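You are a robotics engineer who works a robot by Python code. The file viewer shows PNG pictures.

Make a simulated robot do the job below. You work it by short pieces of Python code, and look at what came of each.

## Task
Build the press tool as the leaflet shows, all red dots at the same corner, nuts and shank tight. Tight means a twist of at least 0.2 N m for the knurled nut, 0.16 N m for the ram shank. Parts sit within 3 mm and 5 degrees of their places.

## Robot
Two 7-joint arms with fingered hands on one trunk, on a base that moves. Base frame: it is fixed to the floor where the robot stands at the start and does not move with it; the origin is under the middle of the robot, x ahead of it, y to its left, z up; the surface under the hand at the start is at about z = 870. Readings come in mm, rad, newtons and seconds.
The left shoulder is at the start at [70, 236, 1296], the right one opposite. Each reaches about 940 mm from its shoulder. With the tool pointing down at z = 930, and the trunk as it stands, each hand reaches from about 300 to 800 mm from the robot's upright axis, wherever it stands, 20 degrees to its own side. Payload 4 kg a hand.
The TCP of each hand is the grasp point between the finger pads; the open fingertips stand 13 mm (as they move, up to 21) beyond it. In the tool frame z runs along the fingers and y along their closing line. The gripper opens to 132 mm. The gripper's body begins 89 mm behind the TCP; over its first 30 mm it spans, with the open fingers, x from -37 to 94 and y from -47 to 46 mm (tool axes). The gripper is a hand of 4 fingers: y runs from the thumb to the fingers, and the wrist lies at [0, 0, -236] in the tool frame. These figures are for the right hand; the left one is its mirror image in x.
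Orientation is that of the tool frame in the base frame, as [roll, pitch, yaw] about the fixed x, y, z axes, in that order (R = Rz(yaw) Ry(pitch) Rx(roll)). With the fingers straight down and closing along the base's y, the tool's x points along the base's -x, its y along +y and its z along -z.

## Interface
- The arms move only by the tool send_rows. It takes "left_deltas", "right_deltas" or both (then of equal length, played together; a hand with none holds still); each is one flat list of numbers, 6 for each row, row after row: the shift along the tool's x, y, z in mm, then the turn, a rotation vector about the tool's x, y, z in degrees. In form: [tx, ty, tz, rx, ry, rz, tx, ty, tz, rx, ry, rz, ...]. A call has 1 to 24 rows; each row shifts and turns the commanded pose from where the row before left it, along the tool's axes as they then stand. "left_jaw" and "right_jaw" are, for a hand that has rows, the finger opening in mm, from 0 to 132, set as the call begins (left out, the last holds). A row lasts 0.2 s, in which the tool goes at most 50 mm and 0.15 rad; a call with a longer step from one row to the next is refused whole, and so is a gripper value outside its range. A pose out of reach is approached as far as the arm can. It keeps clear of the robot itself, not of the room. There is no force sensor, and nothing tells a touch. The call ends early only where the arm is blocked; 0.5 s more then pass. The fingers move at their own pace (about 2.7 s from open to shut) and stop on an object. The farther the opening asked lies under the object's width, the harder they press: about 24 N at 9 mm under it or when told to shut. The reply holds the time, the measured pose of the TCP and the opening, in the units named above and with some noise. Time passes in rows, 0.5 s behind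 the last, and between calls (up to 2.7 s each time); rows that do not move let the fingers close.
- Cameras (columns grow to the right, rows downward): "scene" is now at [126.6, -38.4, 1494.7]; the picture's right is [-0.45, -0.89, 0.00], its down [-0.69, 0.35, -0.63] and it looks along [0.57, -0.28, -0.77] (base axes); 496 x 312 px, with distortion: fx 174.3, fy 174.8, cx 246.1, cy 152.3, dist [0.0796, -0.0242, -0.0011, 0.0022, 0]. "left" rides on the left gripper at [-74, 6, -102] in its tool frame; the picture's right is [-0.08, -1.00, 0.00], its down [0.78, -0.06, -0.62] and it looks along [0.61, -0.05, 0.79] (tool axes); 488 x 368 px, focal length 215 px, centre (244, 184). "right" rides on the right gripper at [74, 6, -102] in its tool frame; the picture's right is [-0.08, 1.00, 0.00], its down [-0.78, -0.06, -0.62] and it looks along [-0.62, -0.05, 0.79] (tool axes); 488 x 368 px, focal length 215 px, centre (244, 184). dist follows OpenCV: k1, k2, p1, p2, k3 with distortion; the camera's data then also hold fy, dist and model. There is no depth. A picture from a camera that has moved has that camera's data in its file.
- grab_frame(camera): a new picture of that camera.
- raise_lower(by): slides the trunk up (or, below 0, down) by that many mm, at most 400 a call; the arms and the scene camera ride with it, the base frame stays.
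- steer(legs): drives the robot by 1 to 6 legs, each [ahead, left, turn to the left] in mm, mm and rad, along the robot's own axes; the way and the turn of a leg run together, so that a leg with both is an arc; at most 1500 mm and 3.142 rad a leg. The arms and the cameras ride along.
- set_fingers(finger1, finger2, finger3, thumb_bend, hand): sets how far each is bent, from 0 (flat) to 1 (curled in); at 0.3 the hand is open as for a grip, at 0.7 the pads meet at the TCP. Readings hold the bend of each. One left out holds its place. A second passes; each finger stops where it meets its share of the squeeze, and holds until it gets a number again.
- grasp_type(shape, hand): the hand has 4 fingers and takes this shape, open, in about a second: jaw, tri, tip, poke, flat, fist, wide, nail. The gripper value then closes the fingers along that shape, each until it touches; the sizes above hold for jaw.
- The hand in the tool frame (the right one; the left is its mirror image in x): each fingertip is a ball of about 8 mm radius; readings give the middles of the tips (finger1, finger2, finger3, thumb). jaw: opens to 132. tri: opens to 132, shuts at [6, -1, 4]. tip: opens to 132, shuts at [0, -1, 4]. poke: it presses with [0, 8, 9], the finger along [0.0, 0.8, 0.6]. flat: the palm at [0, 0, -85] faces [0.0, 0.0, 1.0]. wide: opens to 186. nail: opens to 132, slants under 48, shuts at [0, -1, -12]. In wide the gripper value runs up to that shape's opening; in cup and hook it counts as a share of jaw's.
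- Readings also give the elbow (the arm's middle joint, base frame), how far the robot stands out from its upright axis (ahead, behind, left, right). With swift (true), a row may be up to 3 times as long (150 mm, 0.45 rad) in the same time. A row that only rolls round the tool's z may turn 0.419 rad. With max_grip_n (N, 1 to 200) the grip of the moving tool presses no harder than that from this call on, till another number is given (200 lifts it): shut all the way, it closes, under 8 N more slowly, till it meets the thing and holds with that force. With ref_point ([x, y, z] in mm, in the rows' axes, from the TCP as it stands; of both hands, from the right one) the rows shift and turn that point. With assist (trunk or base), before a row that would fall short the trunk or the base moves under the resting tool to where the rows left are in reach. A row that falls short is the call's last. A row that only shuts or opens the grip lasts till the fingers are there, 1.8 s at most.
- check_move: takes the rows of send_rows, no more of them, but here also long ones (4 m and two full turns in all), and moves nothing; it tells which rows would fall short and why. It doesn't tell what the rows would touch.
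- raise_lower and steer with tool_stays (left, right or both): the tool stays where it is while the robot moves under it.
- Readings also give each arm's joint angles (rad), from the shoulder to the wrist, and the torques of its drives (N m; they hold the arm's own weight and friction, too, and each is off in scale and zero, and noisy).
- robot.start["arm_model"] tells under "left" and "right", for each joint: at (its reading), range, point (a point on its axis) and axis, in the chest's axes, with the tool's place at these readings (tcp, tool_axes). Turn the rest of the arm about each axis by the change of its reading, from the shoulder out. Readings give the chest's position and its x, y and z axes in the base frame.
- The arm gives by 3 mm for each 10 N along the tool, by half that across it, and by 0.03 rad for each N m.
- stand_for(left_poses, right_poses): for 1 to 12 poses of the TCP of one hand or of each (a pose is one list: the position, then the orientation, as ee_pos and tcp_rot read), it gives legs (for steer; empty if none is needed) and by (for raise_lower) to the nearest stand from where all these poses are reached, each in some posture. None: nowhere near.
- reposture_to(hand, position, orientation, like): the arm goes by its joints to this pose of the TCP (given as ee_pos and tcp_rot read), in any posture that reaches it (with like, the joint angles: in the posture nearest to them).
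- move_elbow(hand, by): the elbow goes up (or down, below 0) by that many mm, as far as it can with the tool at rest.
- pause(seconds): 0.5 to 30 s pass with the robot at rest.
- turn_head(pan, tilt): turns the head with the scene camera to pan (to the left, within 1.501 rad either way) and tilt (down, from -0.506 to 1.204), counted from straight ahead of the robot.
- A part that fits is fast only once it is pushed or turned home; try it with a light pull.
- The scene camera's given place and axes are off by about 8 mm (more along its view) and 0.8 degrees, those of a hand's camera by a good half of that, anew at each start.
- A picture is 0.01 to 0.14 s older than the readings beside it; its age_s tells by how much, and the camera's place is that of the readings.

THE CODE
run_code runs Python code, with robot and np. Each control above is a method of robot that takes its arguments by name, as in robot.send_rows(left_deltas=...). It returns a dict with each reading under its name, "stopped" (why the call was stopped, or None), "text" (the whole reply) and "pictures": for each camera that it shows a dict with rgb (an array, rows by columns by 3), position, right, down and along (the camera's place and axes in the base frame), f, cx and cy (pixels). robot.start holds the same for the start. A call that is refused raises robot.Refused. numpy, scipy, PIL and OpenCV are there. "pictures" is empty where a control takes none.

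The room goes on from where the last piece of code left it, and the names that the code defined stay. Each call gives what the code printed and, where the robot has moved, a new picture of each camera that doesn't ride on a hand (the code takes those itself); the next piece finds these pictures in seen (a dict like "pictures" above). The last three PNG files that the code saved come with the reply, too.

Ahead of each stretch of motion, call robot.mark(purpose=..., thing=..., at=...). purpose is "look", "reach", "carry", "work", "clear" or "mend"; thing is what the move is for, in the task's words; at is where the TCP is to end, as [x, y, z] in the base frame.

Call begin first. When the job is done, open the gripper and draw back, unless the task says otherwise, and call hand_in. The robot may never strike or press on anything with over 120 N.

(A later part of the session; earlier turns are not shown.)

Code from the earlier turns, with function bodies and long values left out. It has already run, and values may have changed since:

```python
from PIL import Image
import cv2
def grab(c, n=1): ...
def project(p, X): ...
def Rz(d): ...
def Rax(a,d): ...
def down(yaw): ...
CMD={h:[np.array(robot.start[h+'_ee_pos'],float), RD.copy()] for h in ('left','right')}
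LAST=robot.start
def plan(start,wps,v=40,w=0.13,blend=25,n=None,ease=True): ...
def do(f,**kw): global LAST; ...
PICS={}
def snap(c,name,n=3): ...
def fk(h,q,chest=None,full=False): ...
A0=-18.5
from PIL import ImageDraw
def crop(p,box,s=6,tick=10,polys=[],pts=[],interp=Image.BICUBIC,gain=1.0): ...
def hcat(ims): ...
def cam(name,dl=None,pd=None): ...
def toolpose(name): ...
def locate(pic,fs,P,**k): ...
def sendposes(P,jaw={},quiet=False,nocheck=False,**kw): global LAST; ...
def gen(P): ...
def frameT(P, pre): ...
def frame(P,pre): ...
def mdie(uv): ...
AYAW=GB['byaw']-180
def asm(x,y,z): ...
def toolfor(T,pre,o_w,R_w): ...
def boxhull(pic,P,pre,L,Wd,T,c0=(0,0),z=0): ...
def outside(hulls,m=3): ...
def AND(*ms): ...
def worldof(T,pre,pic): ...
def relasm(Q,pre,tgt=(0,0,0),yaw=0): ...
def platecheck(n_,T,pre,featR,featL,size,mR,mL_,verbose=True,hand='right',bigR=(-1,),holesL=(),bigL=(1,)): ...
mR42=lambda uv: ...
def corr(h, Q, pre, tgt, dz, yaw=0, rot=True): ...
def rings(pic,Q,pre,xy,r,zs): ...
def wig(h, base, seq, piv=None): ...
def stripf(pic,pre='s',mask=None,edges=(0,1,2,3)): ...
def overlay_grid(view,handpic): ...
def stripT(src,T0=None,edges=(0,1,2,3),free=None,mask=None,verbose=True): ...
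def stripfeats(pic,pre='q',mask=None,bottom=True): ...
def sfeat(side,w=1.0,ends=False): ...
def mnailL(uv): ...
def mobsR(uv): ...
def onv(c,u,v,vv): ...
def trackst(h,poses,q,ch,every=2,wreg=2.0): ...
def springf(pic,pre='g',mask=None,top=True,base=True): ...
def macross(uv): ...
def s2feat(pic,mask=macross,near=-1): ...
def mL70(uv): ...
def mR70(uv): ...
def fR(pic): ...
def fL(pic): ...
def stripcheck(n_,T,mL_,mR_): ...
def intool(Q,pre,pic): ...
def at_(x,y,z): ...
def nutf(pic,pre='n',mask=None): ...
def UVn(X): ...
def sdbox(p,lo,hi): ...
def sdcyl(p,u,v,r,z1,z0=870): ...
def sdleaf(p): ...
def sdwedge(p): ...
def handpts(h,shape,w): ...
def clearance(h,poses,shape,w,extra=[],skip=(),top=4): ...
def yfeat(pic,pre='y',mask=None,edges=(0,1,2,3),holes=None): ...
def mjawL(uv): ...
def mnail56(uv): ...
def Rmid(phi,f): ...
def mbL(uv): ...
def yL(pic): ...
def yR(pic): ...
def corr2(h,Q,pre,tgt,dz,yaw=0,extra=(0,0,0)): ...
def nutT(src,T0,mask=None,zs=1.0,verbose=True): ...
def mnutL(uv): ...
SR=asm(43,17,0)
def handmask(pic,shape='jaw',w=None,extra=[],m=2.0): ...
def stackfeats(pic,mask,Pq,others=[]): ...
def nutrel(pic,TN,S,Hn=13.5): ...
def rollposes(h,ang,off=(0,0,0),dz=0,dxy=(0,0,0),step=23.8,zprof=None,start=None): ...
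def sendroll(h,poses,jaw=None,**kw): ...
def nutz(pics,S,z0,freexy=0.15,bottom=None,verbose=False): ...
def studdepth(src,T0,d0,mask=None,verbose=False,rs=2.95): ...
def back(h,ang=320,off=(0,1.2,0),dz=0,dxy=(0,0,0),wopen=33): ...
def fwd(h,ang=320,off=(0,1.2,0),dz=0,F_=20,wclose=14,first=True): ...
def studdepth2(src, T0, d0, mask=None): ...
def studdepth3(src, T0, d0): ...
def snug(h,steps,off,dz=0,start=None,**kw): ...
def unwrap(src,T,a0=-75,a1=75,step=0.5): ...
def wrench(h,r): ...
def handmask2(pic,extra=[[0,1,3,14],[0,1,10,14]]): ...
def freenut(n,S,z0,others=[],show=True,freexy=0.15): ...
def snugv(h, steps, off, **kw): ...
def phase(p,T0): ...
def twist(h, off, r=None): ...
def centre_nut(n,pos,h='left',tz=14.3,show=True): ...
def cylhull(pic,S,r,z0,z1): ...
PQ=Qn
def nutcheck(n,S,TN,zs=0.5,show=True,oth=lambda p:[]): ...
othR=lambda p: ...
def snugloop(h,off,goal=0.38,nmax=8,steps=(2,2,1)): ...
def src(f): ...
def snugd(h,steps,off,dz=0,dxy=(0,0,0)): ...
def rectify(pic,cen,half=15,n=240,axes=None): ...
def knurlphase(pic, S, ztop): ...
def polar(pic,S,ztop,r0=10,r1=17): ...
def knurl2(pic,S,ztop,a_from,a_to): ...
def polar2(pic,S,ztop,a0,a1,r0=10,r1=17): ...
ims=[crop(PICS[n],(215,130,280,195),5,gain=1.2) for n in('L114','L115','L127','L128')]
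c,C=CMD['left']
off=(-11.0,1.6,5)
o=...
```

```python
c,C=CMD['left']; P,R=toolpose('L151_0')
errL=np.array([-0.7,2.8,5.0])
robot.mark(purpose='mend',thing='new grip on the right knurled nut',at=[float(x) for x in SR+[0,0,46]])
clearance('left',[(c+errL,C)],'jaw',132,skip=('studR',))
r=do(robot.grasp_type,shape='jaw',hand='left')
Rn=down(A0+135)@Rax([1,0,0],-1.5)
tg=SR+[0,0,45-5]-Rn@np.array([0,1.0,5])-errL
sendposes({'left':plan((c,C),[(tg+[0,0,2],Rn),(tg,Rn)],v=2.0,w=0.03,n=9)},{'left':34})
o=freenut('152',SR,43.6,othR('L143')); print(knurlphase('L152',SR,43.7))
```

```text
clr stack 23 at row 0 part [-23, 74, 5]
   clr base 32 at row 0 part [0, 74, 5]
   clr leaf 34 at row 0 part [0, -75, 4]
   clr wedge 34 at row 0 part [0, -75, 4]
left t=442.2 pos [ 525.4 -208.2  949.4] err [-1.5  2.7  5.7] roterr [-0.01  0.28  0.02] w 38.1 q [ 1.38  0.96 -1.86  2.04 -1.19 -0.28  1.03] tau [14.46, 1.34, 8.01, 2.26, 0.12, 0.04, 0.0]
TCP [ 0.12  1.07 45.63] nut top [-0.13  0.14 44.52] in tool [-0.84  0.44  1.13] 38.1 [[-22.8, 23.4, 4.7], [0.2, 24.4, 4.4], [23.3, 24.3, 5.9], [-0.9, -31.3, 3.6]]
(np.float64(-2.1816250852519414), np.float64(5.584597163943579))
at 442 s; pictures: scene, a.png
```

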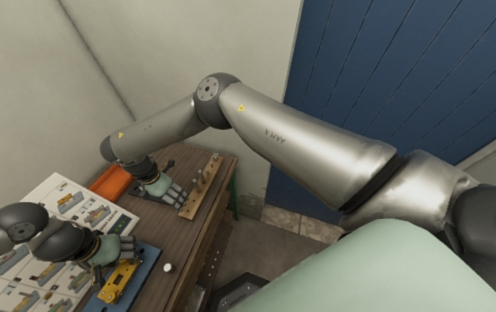

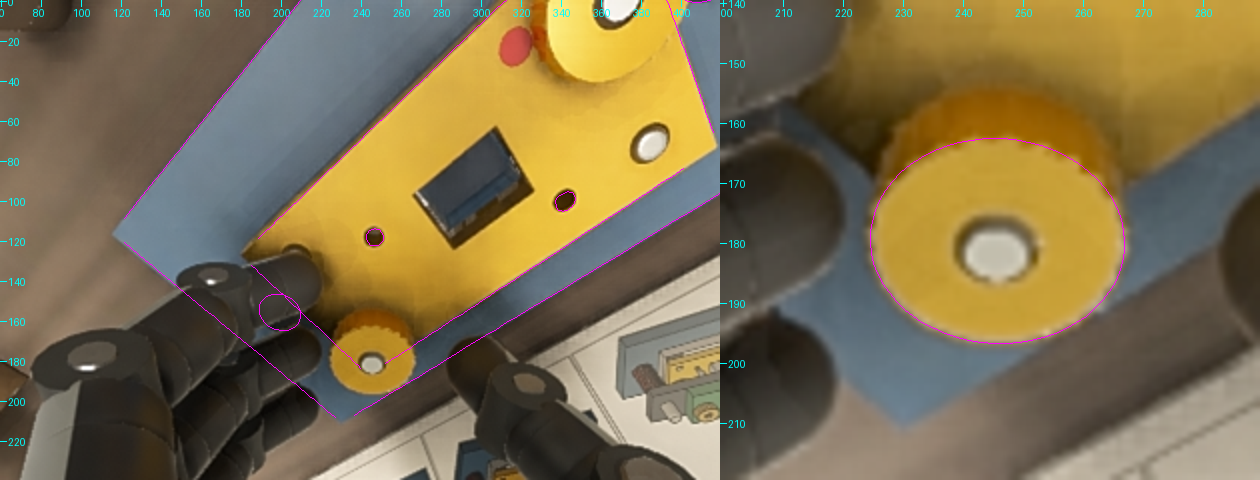

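```python
snap('left','L153',8); pic='L153'
fs=stackfeats(pic,handmask2(pic),PQ,othR(pic)); locate(pic,fs,PQ,rngs=(4,2.5,1.5),verbose=False)
ims=[]
for n in ['L126','L130','L140','L145','L146','L147','L149_2','L151_0','L152','L153']:
    P,R=toolpose(n); o=R.T@(SR+[0,0,43.9]-P)
    T,fs=studdepth3(n,{'nx':o[0],'ny':o[1],'nz':o[2],'na':0,'nb':0},-1.0)
    print(n,PICS[n]['read']['time_s'],o.round(1),'dp %.2f'%T['dp'],np.round(knurlphase(n,SR,43.9),1))
    a=Image.fromarray(rectify(n,SR+[0,0,45.2],half=7,n=240)); ImageDraw.Draw(a).text((3,3),n,fill=(255,0,0)); ims.append(a)
o=Image.new('RGB',(240*5,240*2))
for i,im in enumerate(ims): o.paste(im,(240*(i%5),240*(i//5)))
o.save('a.png')
crop(PICS['L153'],(290,0,420,70),8,gain=1.0).save('b.png')
```

```text
L126 376.4 [-8.6  1.   2.9] dp -0.55 [ 7.  23.3]
L130 388.1 [-8.9  0.5  4.3] dp -1.47 [ 3.4 25.1]
L140 412.2 [-10.3   2.7  -0.3] dp -1.36 [-7.  21.5]
L145 426.7 [-9.9  4.3  7.3] dp -1.20 [-3.2 34.6]
L146 429.5 [-11.8   1.7   3.4] dp -1.03 [-4.5 10.7]
L147 430.3 [-9.9  2.4 -0.7] dp -1.27 [-4.2 16.4]
L149_2 435.6 [-12.1   1.2  -0.5] dp -1.32 [ 3.2 10.1]
L151_0 439.0 [-15.2   1.5   1.5] dp -1.48 [5.1 5.9]
L152 442.2 [-0.8  0.6  1.8] dp -1.33 [-2.2  7.6]
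L153 442.2 [-0.8  0.6  1.8] dp -1.33 [-2.3  7.9]
at 442 s; pictures: a.png, b.png
```

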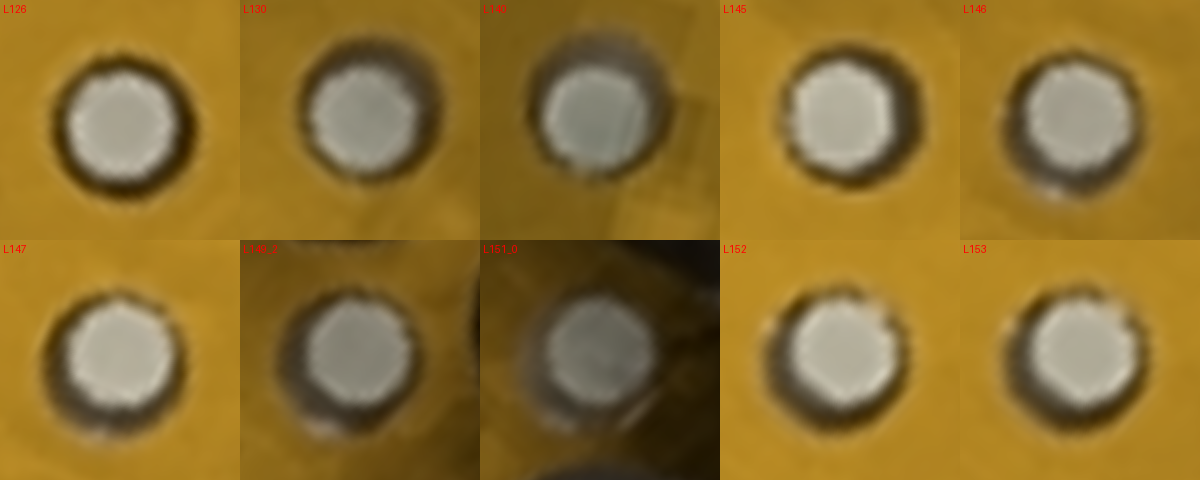

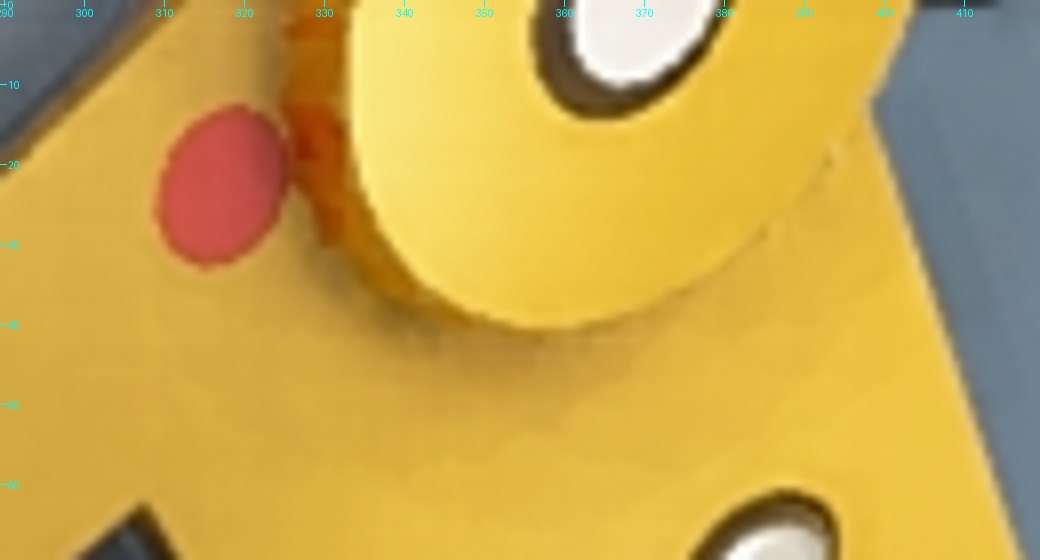

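```python
c,C=CMD['left']
robot.mark(purpose='work',thing='tighten the right knurled nut',at=[float(x) for x in SR+[0,0,44]])
p1=c-[0,0,1.6]+C@[-0.3,-0.3,0]
sendposes({'left':[(p1,C)]*2},{},quiet=True)
sendposes({'left':[(p1,C)]},{'left':0},max_grip_n=18)
print(LAST['left_fingertips'],np.round(twist('left',(0,1,5)),2))
o=freenut('154',SR,43.8,othR('L143')); print(knurl2('L154',SR,43.8,-60,-15))
```

```text
left t=444.1 pos [ 526.3 -207.9  947.7] err [-0.7  2.6  5.6] roterr [-0.04  0.33  0.02] w 13.6 q [ 1.37  0.96 -1.86  2.03 -1.19 -0.28  1.02] tau [13.64, 1.28, 7.57, 2.73, 0.29, 0.23, 0.08]
[[-23.1, 9.8, 5.0], [-0.5, 21.0, 6.2], [23.1, 10.1, 5.0], [-0.4, -17.6, 3.9]] [-0.02 -0.45  1.11]
TCP [-0.03  1.45 44.13] nut top [-0.02  0.14 44.44] in tool [-0.93  0.95 -0.26] 13.6 [[-23.1, 9.8, 5.0], [-0.5, 21.0, 6.2], [23.1, 10.1, 5.0], [-0.4, -17.6, 3.9]]
(np.float64(-2.4), np.float64(17.3))
at 444 s; pictures: scene, a.png
```

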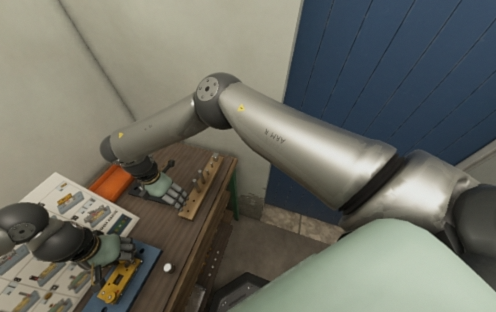

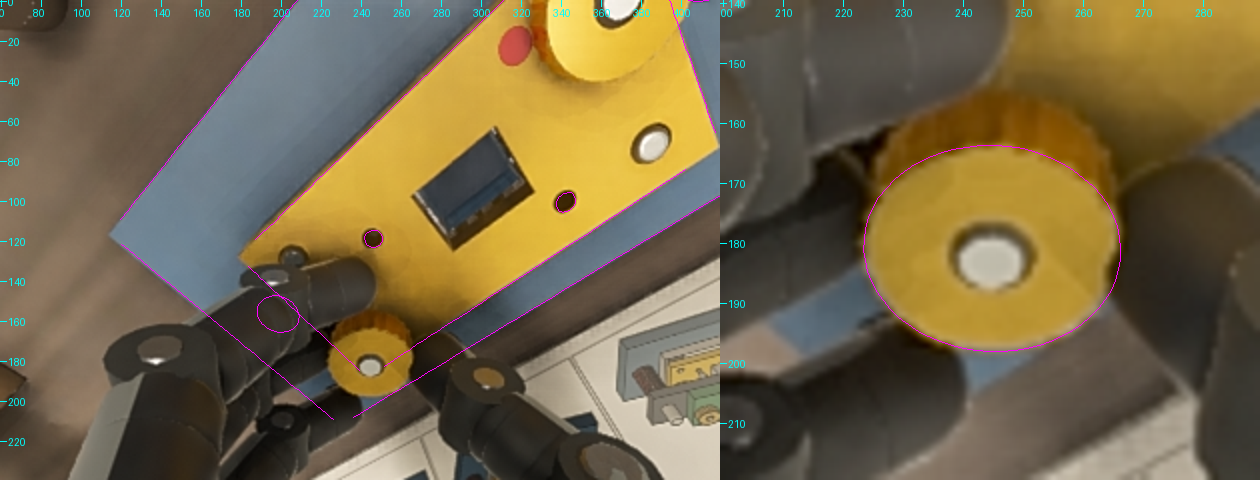

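```python
off=(-0.4,1.0,5)
for k in range(4):
    r=snugd('left',(0.01,0.01,3,2) if k==0 else (3,2),off); tw=twist('left',off); 
    o=freenut('155_%d'%k,SR,43.8,othR('L143'),show=True)
    print(k,np.round(tw,2),r['left_joint torques'][6],r['left_joint angles'][6],knurl2('L155_%d'%k,SR,43.8,-60,-15))
    if tw[0]>0.36 or np.hypot(tw[1],tw[2])>8: break
```

```text
TCP [-2.26  3.67 44.09] nut top [-0.06  0.11 44.12] in tool [-0.61  4.13  0.11] 5.9 [[-22.6, -4.8, 0.1], [0.2, 17.6, 5.3], [22.6, -5.8, 1.0], [-0.1, -10.5, 1.2]]
0 [-0.04  0.34  8.16] 0.11 0.942 (np.float64(5.2), np.float64(9.9))
at 446 s; pictures: scene, a.png
```

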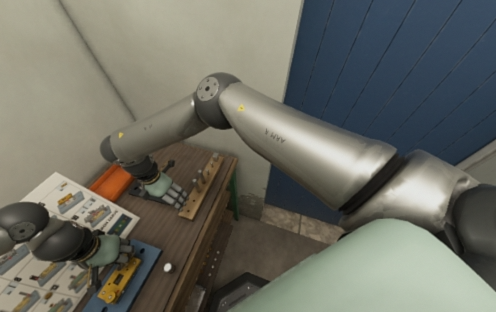

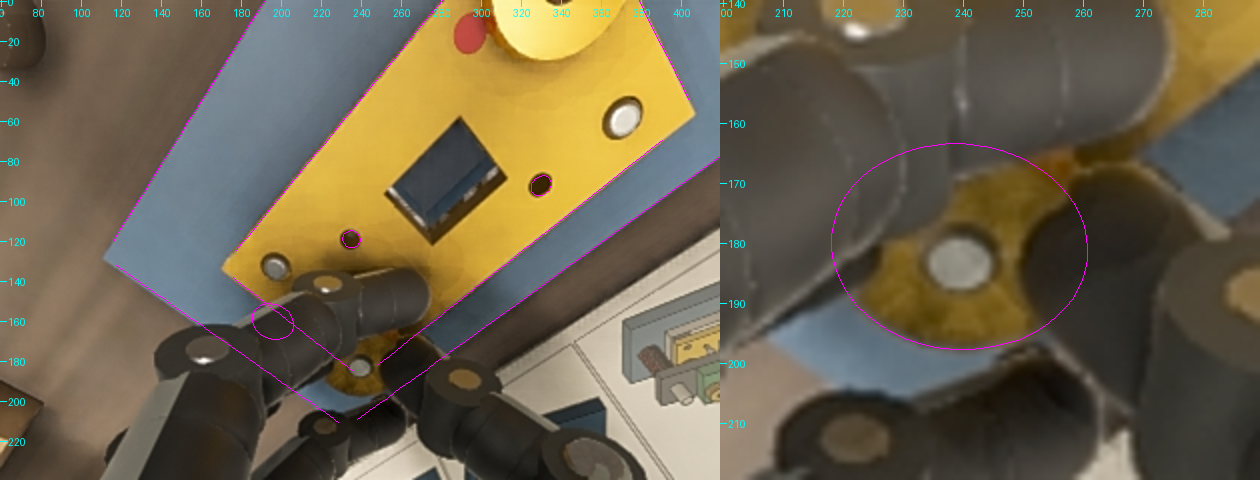

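```python
off=(-0.5,4.0,5)
for k in range(4):
    r=snugd('left',(3,2.5,0.5),off,dxy=(0,-2.0,0) if k==0 else (0,0,0)); tw=twist('left',off); 
    o=freenut('156_%d'%k,SR,43.8,othR('L143'),show=True)
    print(k,np.round(tw,2),r['left_joint torques'][6],r['left_joint angles'][6])
    if tw[0]>0.36 or np.hypot(tw[1],tw[2])>11: break
```

```text
TCP [-2.97  5.53 44.95] nut top [-0.06  0.09 43.64] in tool [-0.65  6.1   1.48] 2.6 [[-22.9, -5.8, 1.2], [0.5, 19.0, 6.0], [23.1, -6.9, 1.1], [0.0, -8.4, 1.9]]
0 [0.11 2.32 6.93] -0.03 0.838
TCP [-2.05  6.38 45.34] nut top [-0.05  0.13 43.43] in tool [-1.17  6.41  2.09] 2.7 [[-22.9, -5.8, 1.2], [0.0, 20.3, 7.2], [23.1, -6.9, 1.1], [-0.9, -8.4, 1.2]]
1 [0.1  3.12 8.55] -0.02 0.726
TCP [-1.37  6.25 45.39] nut top [-0.02  0.07 43.77] in tool [-1.11  6.18  1.81] 2.1 [[-22.9, -7.5, 0.9], [0.0, 20.3, 7.2], [22.3, -7.8, 1.0], [-0.9, -8.4, 1.2]]
2 [0.09 0.27 7.5 ] -0.02 0.632
TCP [-1.01  6.6  45.33] nut top [-0.04  0.09 43.14] in tool [-0.91  6.45  2.39] 2.5 [[-23.4, -7.5, 1.2], [0.0, 20.3, 7.2], [23.3, -7.1, 1.5], [0.0, -8.4, 0.1]]
3 [0.02 0.35 5.65] 0.05 0.52
at 450 s; pictures: scene, a.png
```

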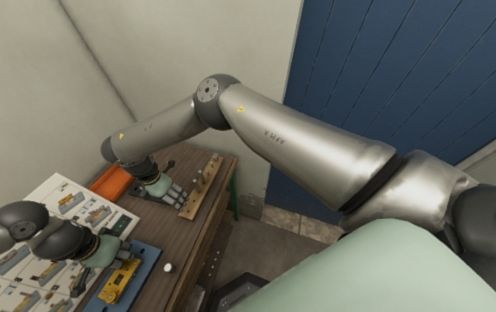

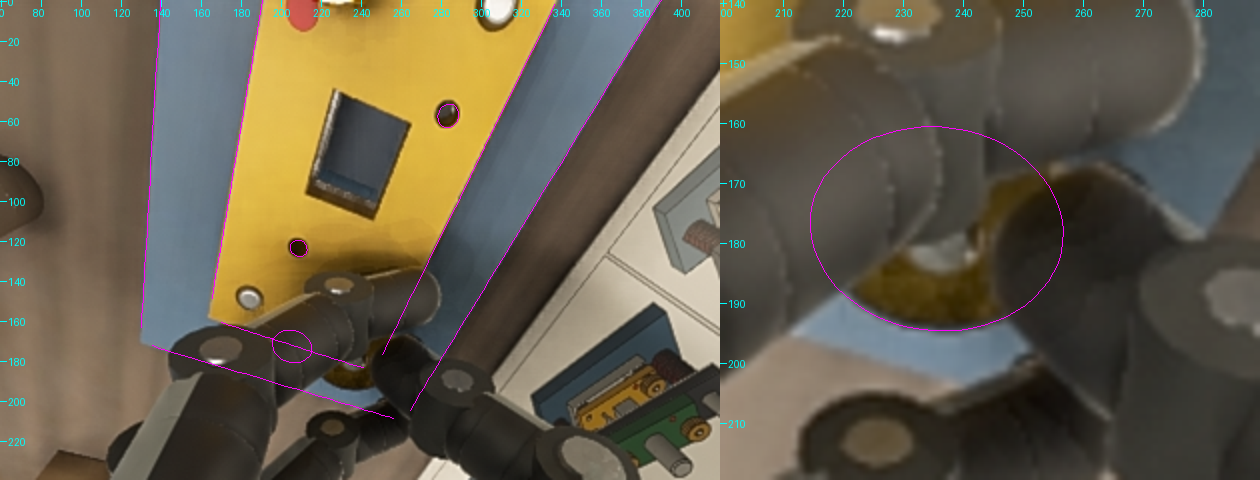

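```python
c,C=CMD['left']; t0=np.array(LAST['left_joint torques'])
def wrench(h,t0,r=None):
    r=LAST if r is None else r
    q=np.array(r[h+'_joint angles']); P,Q_,pts,axs=fk(h,q,(np.array(r['chest position']),np.array(r['chest axes']).T),True)
    J=np.array([np.cross(axs[i],P-pts[i])/1000 for i in range(7)])
    return np.linalg.lstsq(J,np.array(r[h+'_joint torques'])-t0,rcond=None)[0]
robot.mark(purpose='work',thing='light pull on the right knurled nut',at=[float(x) for x in SR+[0,0,48]])
sendposes({'left':[(c+[0,0,2],C),(c+[0,0,4],C),(c+[0,0,5],C)]},{})
print(wrench('left',t0),LAST['left_fingertips'])
o=freenut('157',SR,44.5,othR('L143'),show=True)
snap('right','R157',4); hcat([crop(PICS[n],(205,255,285,320),8,gain=1.3) for n in('R130','R157')]).save('b.png')
```

```text
left t=451.0 pos [ 529.4 -208.8  956.7] err [0.5 2.8 9.6] roterr [-0.36 -0.36  0.16] w 0.8 q [ 1.42  0.96 -1.89  2.03 -1.19 -0.26  0.54] tau [10.82, 0.5, 5.55, 2.35, 0.88, 0.65, -0.01]
[ 3.84 -0.72 -4.19] [[-22.7, -6.7, 0.3], [0.2, 17.0, 5.5], [23.1, -7.4, 1.1], [-0.7, -6.1, 1.5]]
TCP [-0.07  5.07 52.63] nut top [-0.02  0.04 43.34] in tool [-1.37  4.59  9.41] 0.8 [[-22.7, -6.7, 0.3], [0.2, 17.0, 5.5], [23.1, -7.4, 1.1], [-0.7, -6.1, 1.5]]
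at 451 s; pictures: scene, a.png, b.png
```

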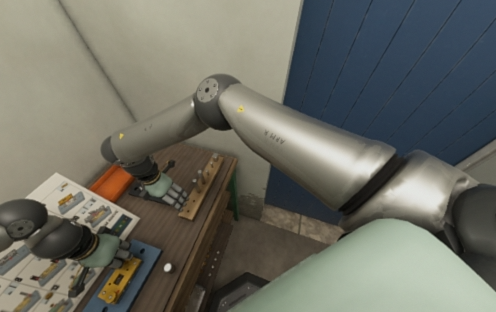

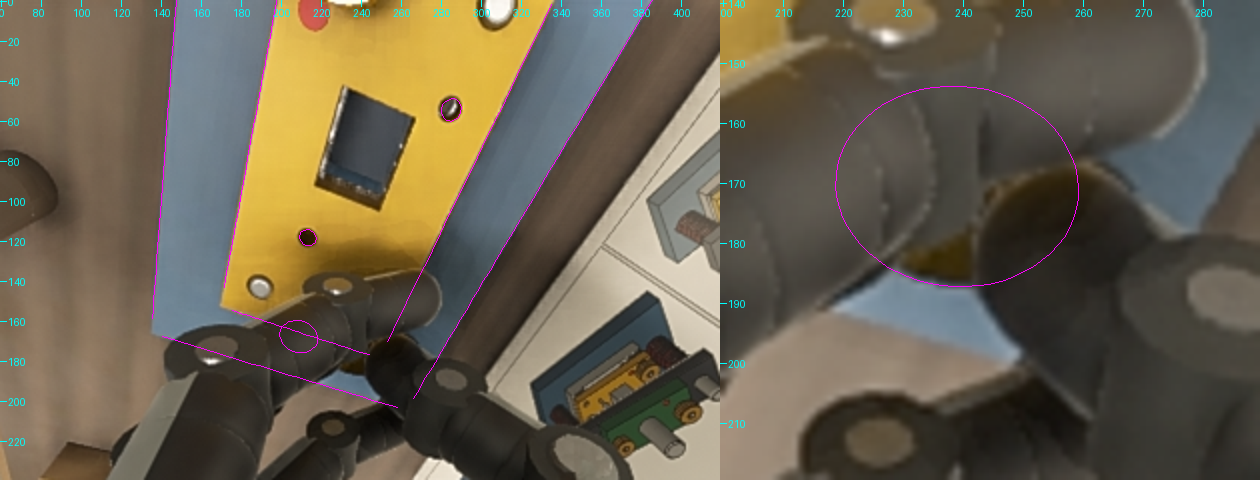

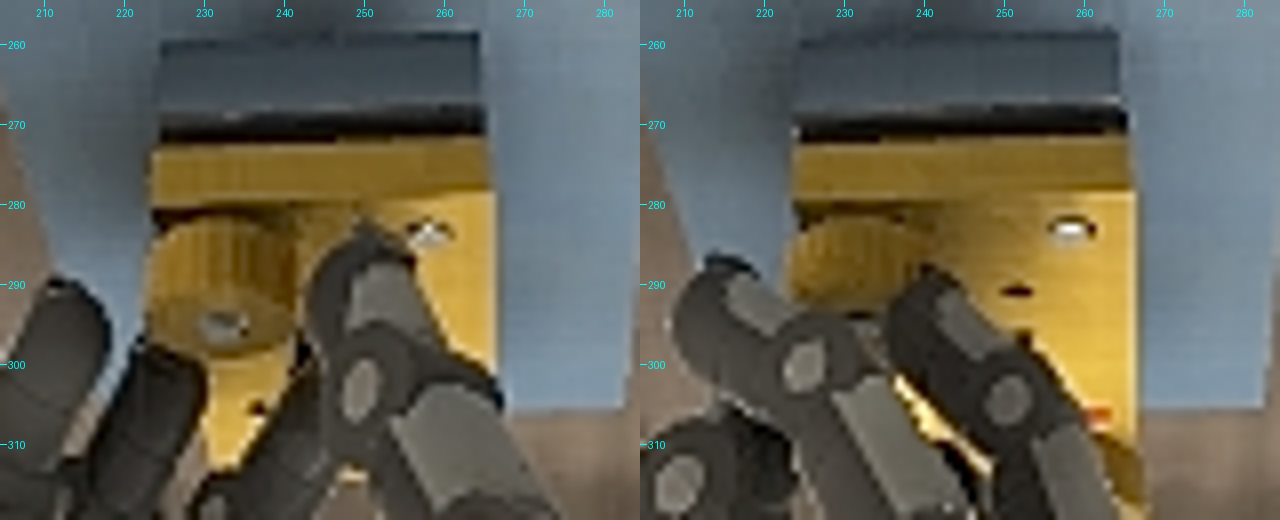

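```python
c,C=CMD['left']
ph=np.degrees(np.arctan2(*(Rz(-A0)@C@[-1,0,0])[[1,0]])); print(ph)
Rn=down(A0+ph)@Rax([1,0,0],-2.5)
errL=np.array([-0.8,2.7,5.6])
tg=SR+[0,0,43.4-5]-Rn@np.array([0,1.5,5])-errL
robot.mark(purpose='mend',thing='new grip on the right knurled nut',at=[float(x) for x in tg+errL])
hi=tg+[0,0,9]
sendposes({'left':[(c,C),((c+hi)/2,C),(hi,Rn),(hi,Rn),(hi,Rn),(tg+[0,0,6],Rn),(tg+[0,0,2],Rn),(tg,Rn)]},{'left':33},max_grip_n=200)
o=freenut('158',SR,43.8,othR('L143')); print(knurlphase('L158',SR,43.8),knurl2('L158',SR,43.8,-60,-15))
```

```text
105.98
left t=453.5 pos [ 526.1 -210.2  946.8] err [-1.6  1.2  5.3] roterr [-0.11  0.06  0.16] w 33.4 q [ 1.4   0.95 -1.89  2.01 -1.16 -0.25  0.51] tau [13.61, 2.42, 7.47, 2.1, 0.22, 0.01, 0.03]
TCP [ 0.7   2.41 43.31] nut top [-0.1   0.36 44.06] in tool [-1.34  1.78 -0.66] 33.4 [[-22.7, 24.4, 4.4], [-0.1, 25.2, 4.4], [23.5, 24.0, 4.7], [-0.1, -26.6, 3.7]]
(np.float64(5.809404774343225), np.float64(17.20933167286238)) (np.float64(5.9), np.float64(34.5))
at 453 s; pictures: scene, a.png
```

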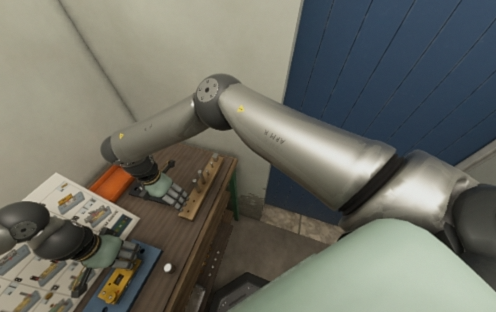

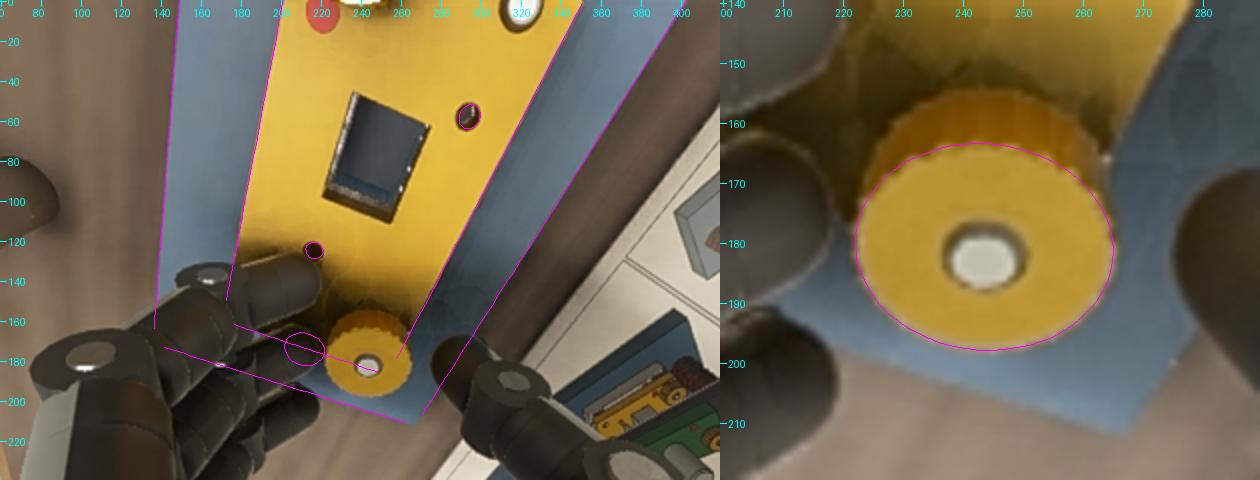

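```python
c,C=CMD['left']
robot.mark(purpose='work',thing='tighten the right knurled nut',at=[float(x) for x in SR+[0,0,43.4]])
p1=c+C@[-0.8,0,0]
sendposes({'left':[(p1,C)]*6},{'left':11},max_grip_n=200,quiet=True)
o=freenut('159',SR,43.8,othR('L143'),show=False); print(np.round(twist('left',(0,1.8,5)),2),knurl2('L159',SR,43.8,-60,-15))
off=(-0.3,o[1],5)
for k in range(4):
    r=snugd('left',(2.5,1.5),off); tw=twist('left',off); 
    o=freenut('160_%d'%k,SR,43.8,othR('L143'),show=True)
    print(k,np.round(tw,2),r['left_joint torques'][6],r['left_joint angles'][6],knurl2('L160_%d'%k,SR,43.8,-60,-15))
    if tw[0]>0.36 or np.hypot(tw[1],tw[2])>11: break
```

```text
TCP [-0.5   3.   43.95] nut top [-0.01  0.26 44.33] in tool [-0.31  2.79 -0.25] 13.3 [[-22.9, 8.9, 3.9], [0.2, 17.0, 4.7], [23.2, 10.7, 3.8], [0.7, -12.4, 1.9]]
[-0.04 -1.45  1.38] (np.float64(5.7), np.float64(20.2))
TCP [-0.49  2.07 44.62] nut top [-0.02  0.25 44.2 ] in tool [0.07 1.86 0.52] 11.0 [[-22.9, 11.7, 3.8], [0.4, 15.7, 6.8], [23.6, 11.8, 4.4], [-0.2, -15.3, 3.5]]
0 [-0.03  0.04  0.75] 0.09 0.44 (np.float64(0.3), np.float64(26.4))
TCP [-0.35  1.41 44.06] nut top [-0.01  0.1  43.75] in tool [0.15 1.32 0.38] 12.0 [[-23.5, 12.6, 5.3], [0.4, 15.7, 6.8], [23.5, 12.8, 5.0], [0.0, -15.9, 2.9]]
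1 [ 0.   -0.99  1.48] 0.06 0.372 (np.float64(-2.6), np.float64(29.3))
TCP [-0.64  1.34 44.11] nut top [ 0.02  0.01 43.34] in tool [0.56 1.33 0.83] 11.9 [[-22.5, 12.1, 5.2], [0.4, 15.7, 6.8], [22.7, 11.5, 5.5], [0.2, -15.4, 4.3]]
2 [0.1  0.04 0.49] -0.04 0.302 (np.float64(-4.9), np.float64(28.3))
TCP [-0.27  1.86 43.91] nut top [ 0.06  0.07 43.18] in tool [0.33 1.76 0.82] 11.8 [[-22.5, 12.1, 5.2], [0.1, 17.4, 5.6], [22.7, 11.5, 5.5], [0.4, -15.1, 2.6]]
3 [0.07 1.56 1.89] 0.0 0.246 (np.float64(5.9), np.float64(41.2))
at 460 s; pictures: scene, a.png
```

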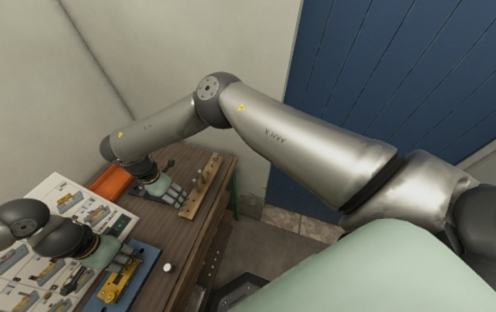

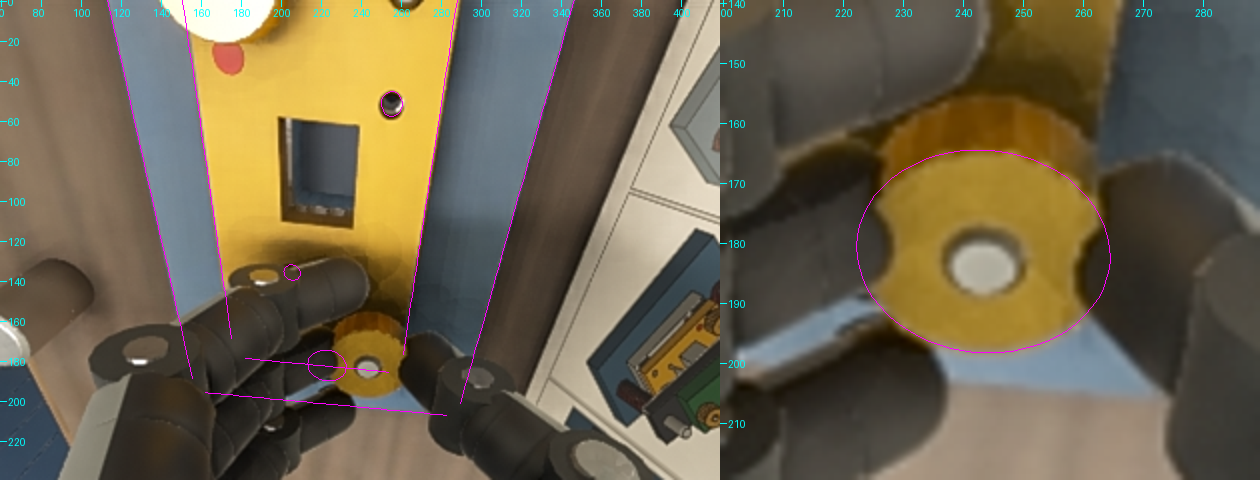

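```python
off=(0.2,1.6,5)
j0=LAST['left_joint angles'][6]; p0=5.9
for k in range(6):
    r=snugd('left',(4,5,2),off); tw=twist('left',off); 
    o=freenut('161_%d'%k,SR,43.6,othR('L143'),show=True)
    ph=knurl2('L161_%d'%k,SR,43.6,-60,-15); ex=(p0+np.degrees(r['left_joint angles'][6]-j0)+7.5)%15-7.5
    print(k,np.round(tw,2),r['left_joint torques'][6],r['left_joint angles'][6],'phase',ph,'if following %.1f'%ex)
    if tw[0]>0.17 or np.hypot(tw[1],tw[2])>11: break
```

```text
TCP [-0.59  1.04 43.84] nut top [-0.01 -0.07 42.73] in tool [0.78 0.94 1.15] 13.0 [[-23.3, 10.8, 3.3], [0.5, 16.0, 6.5], [23.0, 11.5, 4.4], [0.4, -15.1, 2.6]]
0 [0.07 1.45 2.84] -0.01 0.068 phase (np.float64(-2.0), np.float64(30.1)) if following -4.3
TCP [-0.5   1.6  44.07] nut top [-0.   -0.05 42.41] in tool [1.07 1.26 1.73] 10.9 [[-23.3, 10.8, 3.3], [0.3, 17.1, 6.3], [23.0, 11.5, 4.4], [0.4, -15.1, 2.6]]
1 [0.04 0.31 3.31] 0.02 -0.119 phase (np.float64(2.5), np.float64(37.1)) if following -0.0
TCP [-0.04  1.39 43.87] nut top [-0.05 -0.14 42.73] in tool [0.81 1.24 1.2 ] 11.4 [[-23.3, 10.8, 3.3], [-0.1, 16.0, 6.0], [23.0, 11.5, 4.4], [0.4, -15.1, 2.6]]
2 [ 0.01 -0.79  1.29] 0.05 -0.3 phase (np.float64(7.2), np.float64(27.1)) if following 4.6
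TCP [ 1.    1.54 44.19] nut top [ 0.06  0.02 42.9 ] in tool [0.36 1.68 1.36] 11.8 [[-23.3, 10.8, 3.3], [0.3, 16.5, 5.5], [23.0, 11.5, 4.4], [0.4, -15.1, 2.6]]
3 [0.03 0.25 2.35] 0.03 -0.48 phase (np.float64(-5.3), np.float64(31.1)) if following -5.7
TCP [ 1.29  1.06 43.88] nut top [ 0.05  0.   42.84] in tool [0.14 1.57 1.13] 11.7 [[-23.3, 10.8, 3.3], [-0.3, 15.7, 6.8], [23.0, 11.5, 4.4], [0.0, -13.9, 3.6]]
4 [ 0.07 -0.71  2.86] -0.01 -0.658 phase (np.float64(-2.3), np.float64(32.7)) if following -0.9
TCP [ 2.54  0.4  43.91] nut top [ 0.12 -0.03 42.9 ] in tool [-0.61  2.32  1.13] 12.1 [[-23.2, 12.4, 3.7], [0.0, 17.3, 5.7], [22.5, 11.8, 5.7], [-0.2, -14.7, 2.5]]
5 [ 0.05 -0.36  1.39] 0.01 -0.836 phase (np.float64(1.1), np.float64(33.9)) if following 3.9
at 468 s; pictures: scene, a.png
```

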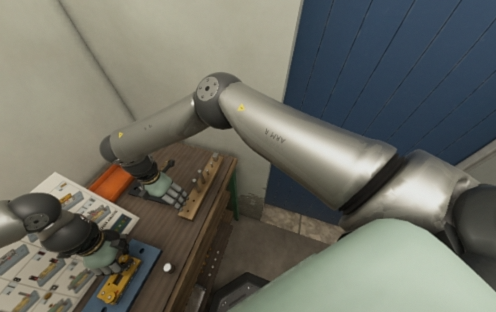

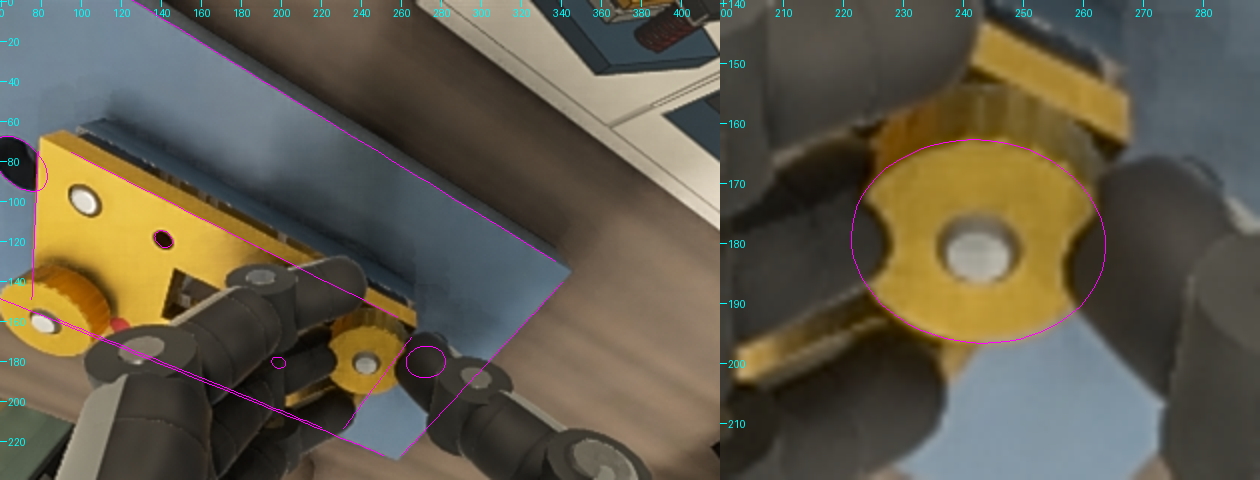

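```python
ims=[]
for n in ['L158','L159','L160_1','L160_3','L161_0','L161_1','L161_2','L161_3','L161_4','L161_5']:
    P,R=toolpose(n); o=R.T@(SR+[0,0,43.3]-P)
    T,fs=studdepth3(n,{'nx':o[0],'ny':o[1],'nz':o[2],'na':0,'nb':0},-1.4)
    print(n,PICS[n]['read']['time_s'],o.round(1),'dp %.2f'%T['dp'])
    a=Image.fromarray(rectify(n,SR+[0,0,45.2],half=7,n=240)); ImageDraw.Draw(a).text((3,3),n,fill=(255,0,0)); ims.append(a)
o=Image.new('RGB',(240*5,240*2))
for i,im in enumerate(ims): o.paste(im,(240*(i%5),240*(i//5)))
o.save('a.png')
snap('right','R161',8); hcat([crop(PICS[n],(205,255,285,325),8,gain=1.3) for n in('R130','R161')]).save('b.png')
snap('left','L162',8); hcat([crop(PICS['L162'],(40,110,130,200),7,gain=1.1),crop(PICS['L162'],(200,120,290,210),7,gain=1.1)]).save('c.png')
```

```text
L158 453.5 [-1.3  2.1  0.1] dp -1.37
L159 455.8 [-0.4  3.   0.8] dp -1.28
L160_1 458.3 [0.1 1.4 0.8] dp -1.44
L160_3 460.3 [0.3 1.8 0.7] dp -1.54
L161_0 461.5 [0.8 0.9 0.6] dp -1.57
L161_1 462.9 [1.1 1.3 0.8] dp -1.48
L161_2 464.1 [0.8 1.1 0.6] dp -1.66
L161_3 465.2 [0.3 1.8 1. ] dp -1.55
L161_4 466.3 [0.1 1.6 0.7] dp -1.47
L161_5 467.6 [-0.7  2.4  0.7] dp -1.56
at 468 s; pictures: a.png, b.png, c.png
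```

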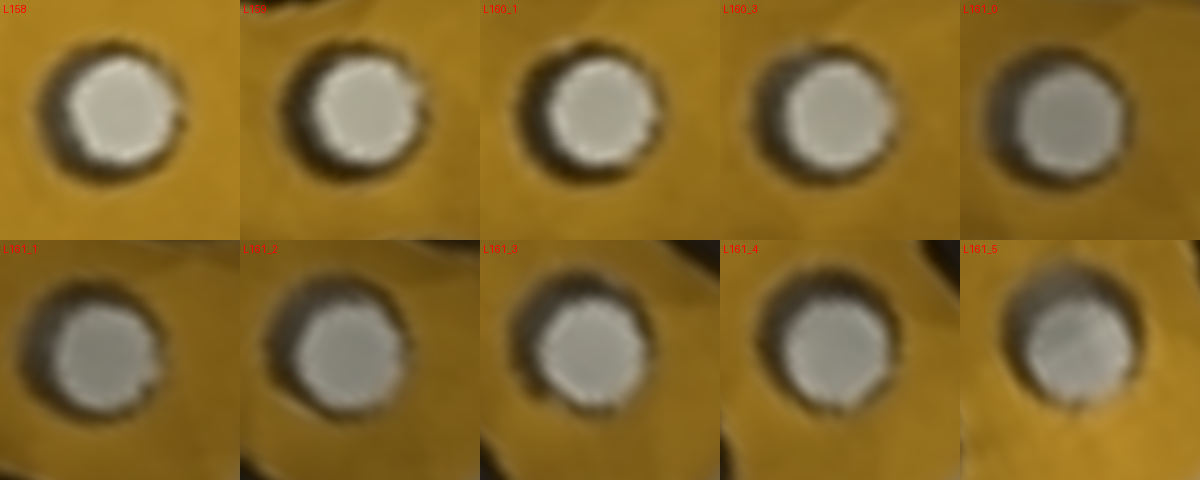

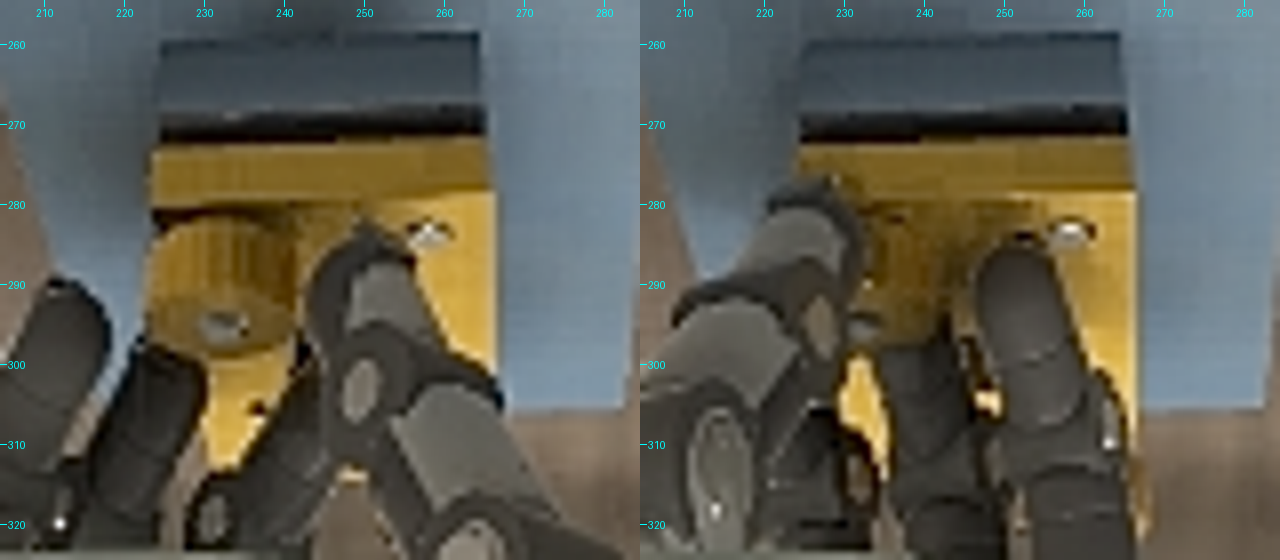

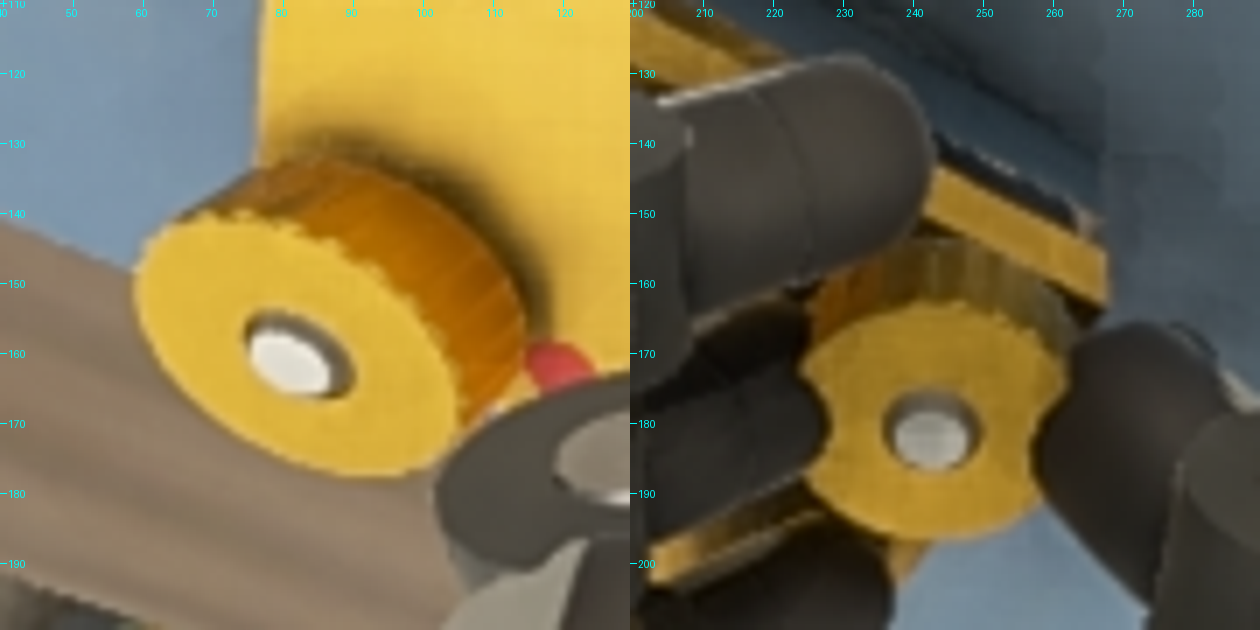

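```python
off=(-0.2,2.0,5)
j0=LAST['left_joint angles'][6]; p0=1.1
for k in range(6):
    r=snugd('left',(4,5,2),off); tw=twist('left',off); 
    o=freenut('163_%d'%k,SR,43.4,othR('L143'),show=True)
    ph=knurl2('L163_%d'%k,SR,43.4,-60,-15); ex=(p0+np.degrees(r['left_joint angles'][6]-j0)+7.5)%15-7.5
    T,fs=studdepth3('L163_%d'%k,{'nx':o[0],'ny':o[1],'nz':o[2],'na':0,'nb':0},-1.5)
    print(k,np.round(tw,2),r['left_joint torques'][6],r['left_joint angles'][6],'phase',ph,'if following %.1f dp %.2f'%(ex,T['dp']))
    if tw[0]>0.17 or np.hypot(tw[1],tw[2])>11: break
```

```text
TCP [ 2.15 -0.31 44.04] nut top [ 0.16 -0.04 42.99] in tool [-0.73  1.83  1.14] 12.2 [[-23.2, 12.4, 3.7], [0.0, 17.3, 5.7], [22.5, 11.8, 5.7], [-0.2, -14.7, 2.5]]
0 [ 0.11 -0.24  2.03] -0.05 -1.014 phase (np.float64(6.0), np.float64(27.8)) if following 5.9 dp -1.51
TCP [ 1.19 -0.3  43.49] nut top [ 0.1  -0.11 43.15] in tool [-0.22  1.07  0.39] 12.5 [[-22.8, 11.9, 5.4], [0.0, 16.4, 5.5], [23.0, 12.6, 5.0], [-0.1, -16.0, 4.0]]
1 [ 0.05 -1.56  2.03] 0.01 -1.194 phase (np.float64(-5.6), np.float64(28.1)) if following -4.4 dp -1.46
TCP [ 1.52 -0.9  43.76] nut top [ 0.18 -0.13 43.2 ] in tool [-0.57  1.41  0.62] 10.4 [[-23.1, 11.5, 4.9], [0.2, 17.6, 5.6], [23.0, 9.7, 5.8], [-0.9, -13.6, 2.4]]
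2 [ 0.18 -2.16  4.68] -0.12 -1.374 phase (np.float64(-0.5), np.float64(26.8)) if following 0.3 dp -1.62
at 473 s; pictures: scene, a.png
```

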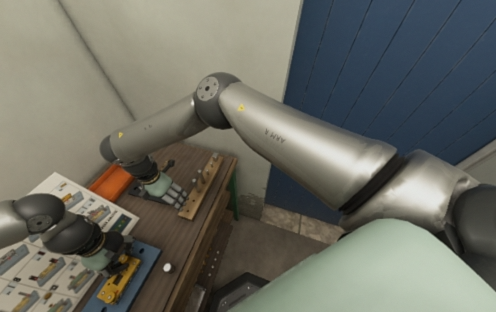

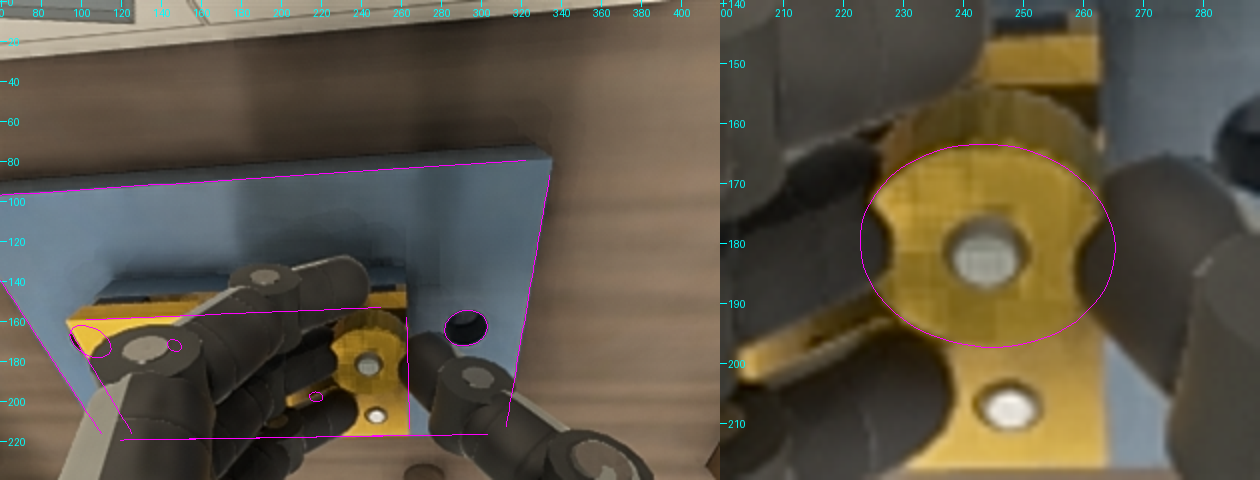

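```python
off=(-0.4,1.6,5)
j0=LAST['left_joint angles'][6]; p0=-0.5
for k in range(5):
    r=snugd('left',(4,2),off); tw=twist('left',off); 
    o=freenut('164_%d'%k,SR,43.3,othR('L143'),show=True)
    ph=knurl2('L164_%d'%k,SR,43.3,-60,-15); ex=(p0+np.degrees(r['left_joint angles'][6]-j0)+7.5)%15-7.5
    T,fs=studdepth3('L164_%d'%k,{'nx':o[0],'ny':o[1],'nz':o[2],'na':0,'nb':0},-1.5)
    print(k,np.round(tw,2),r['left_joint torques'][6],r['left_joint angles'][6],'phase',ph,'if following %.1f dp %.2f'%(ex,T['dp']))
    if tw[0]>0.33 or np.hypot(tw[1],tw[2])>11: break
```

```text
TCP [ 1.85 -1.6  43.71] nut top [-0.01 -0.1  43.12] in tool [-0.97  2.16  0.68] 11.0 [[-22.9, 10.1, 4.8], [0.2, 17.6, 5.6], [23.0, 9.7, 5.8], [0.4, -15.2, 3.1]]
0 [ 0.   -0.16  3.36] 0.06 -1.475 phase (np.float64(-6.9), np.float64(16.4)) if following -6.3 dp -1.67
TCP [ 0.44 -1.28 43.47] nut top [-0.16  0.01 43.19] in tool [-0.98  1.01  0.32] 11.5 [[-23.7, 12.4, 5.4], [0.1, 16.3, 5.7], [23.1, 11.8, 5.2], [0.2, -15.5, 4.2]]
1 [ 0.16 -0.99  4.02] -0.1 -1.573 phase (np.float64(3.2), np.float64(16.7)) if following 3.1 dp -1.68
TCP [ 0.53 -2.   43.34] nut top [-0.13 -0.01 43.28] in tool [-1.48  1.49  0.12] 13.4 [[-23.7, 12.4, 5.4], [0.3, 15.9, 4.9], [23.1, 11.8, 5.2], [-0.1, -16.6, 2.4]]
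2 [ 0.16 -0.67  3.17] -0.1 -1.674 phase (np.float64(-3.1), np.float64(11.5)) if following -2.7 dp -1.68
TCP [-0.47 -2.09 43.14] nut top [-0.09 -0.02 43.26] in tool [-1.94  0.81 -0.1 ] 13.6 [[-23.7, 12.4, 5.4], [0.2, 17.3, 5.1], [23.1, 11.8, 5.2], [0.3, -17.3, 4.0]]
3 [ 0.05 -0.71  1.7 ] 0.01 -1.772 phase (np.float64(-5.6), np.float64(15.9)) if following 6.7 dp -1.81
TCP [ 0.81 -1.97 44.2 ] nut top [-0.06 -0.06 43.27] in tool [-0.93  1.84  1.01] 12.5 [[-23.7, 10.8, 4.2], [-0.3, 16.6, 5.5], [23.0, 11.7, 3.8], [0.4, -14.1, 2.8]]
4 [ 0.19 -1.57  4.85] -0.13 -1.874 phase (np.float64(-0.4), np.float64(22.1)) if following 0.9 dp -1.79
at 479 s; pictures: scene, a.png
```

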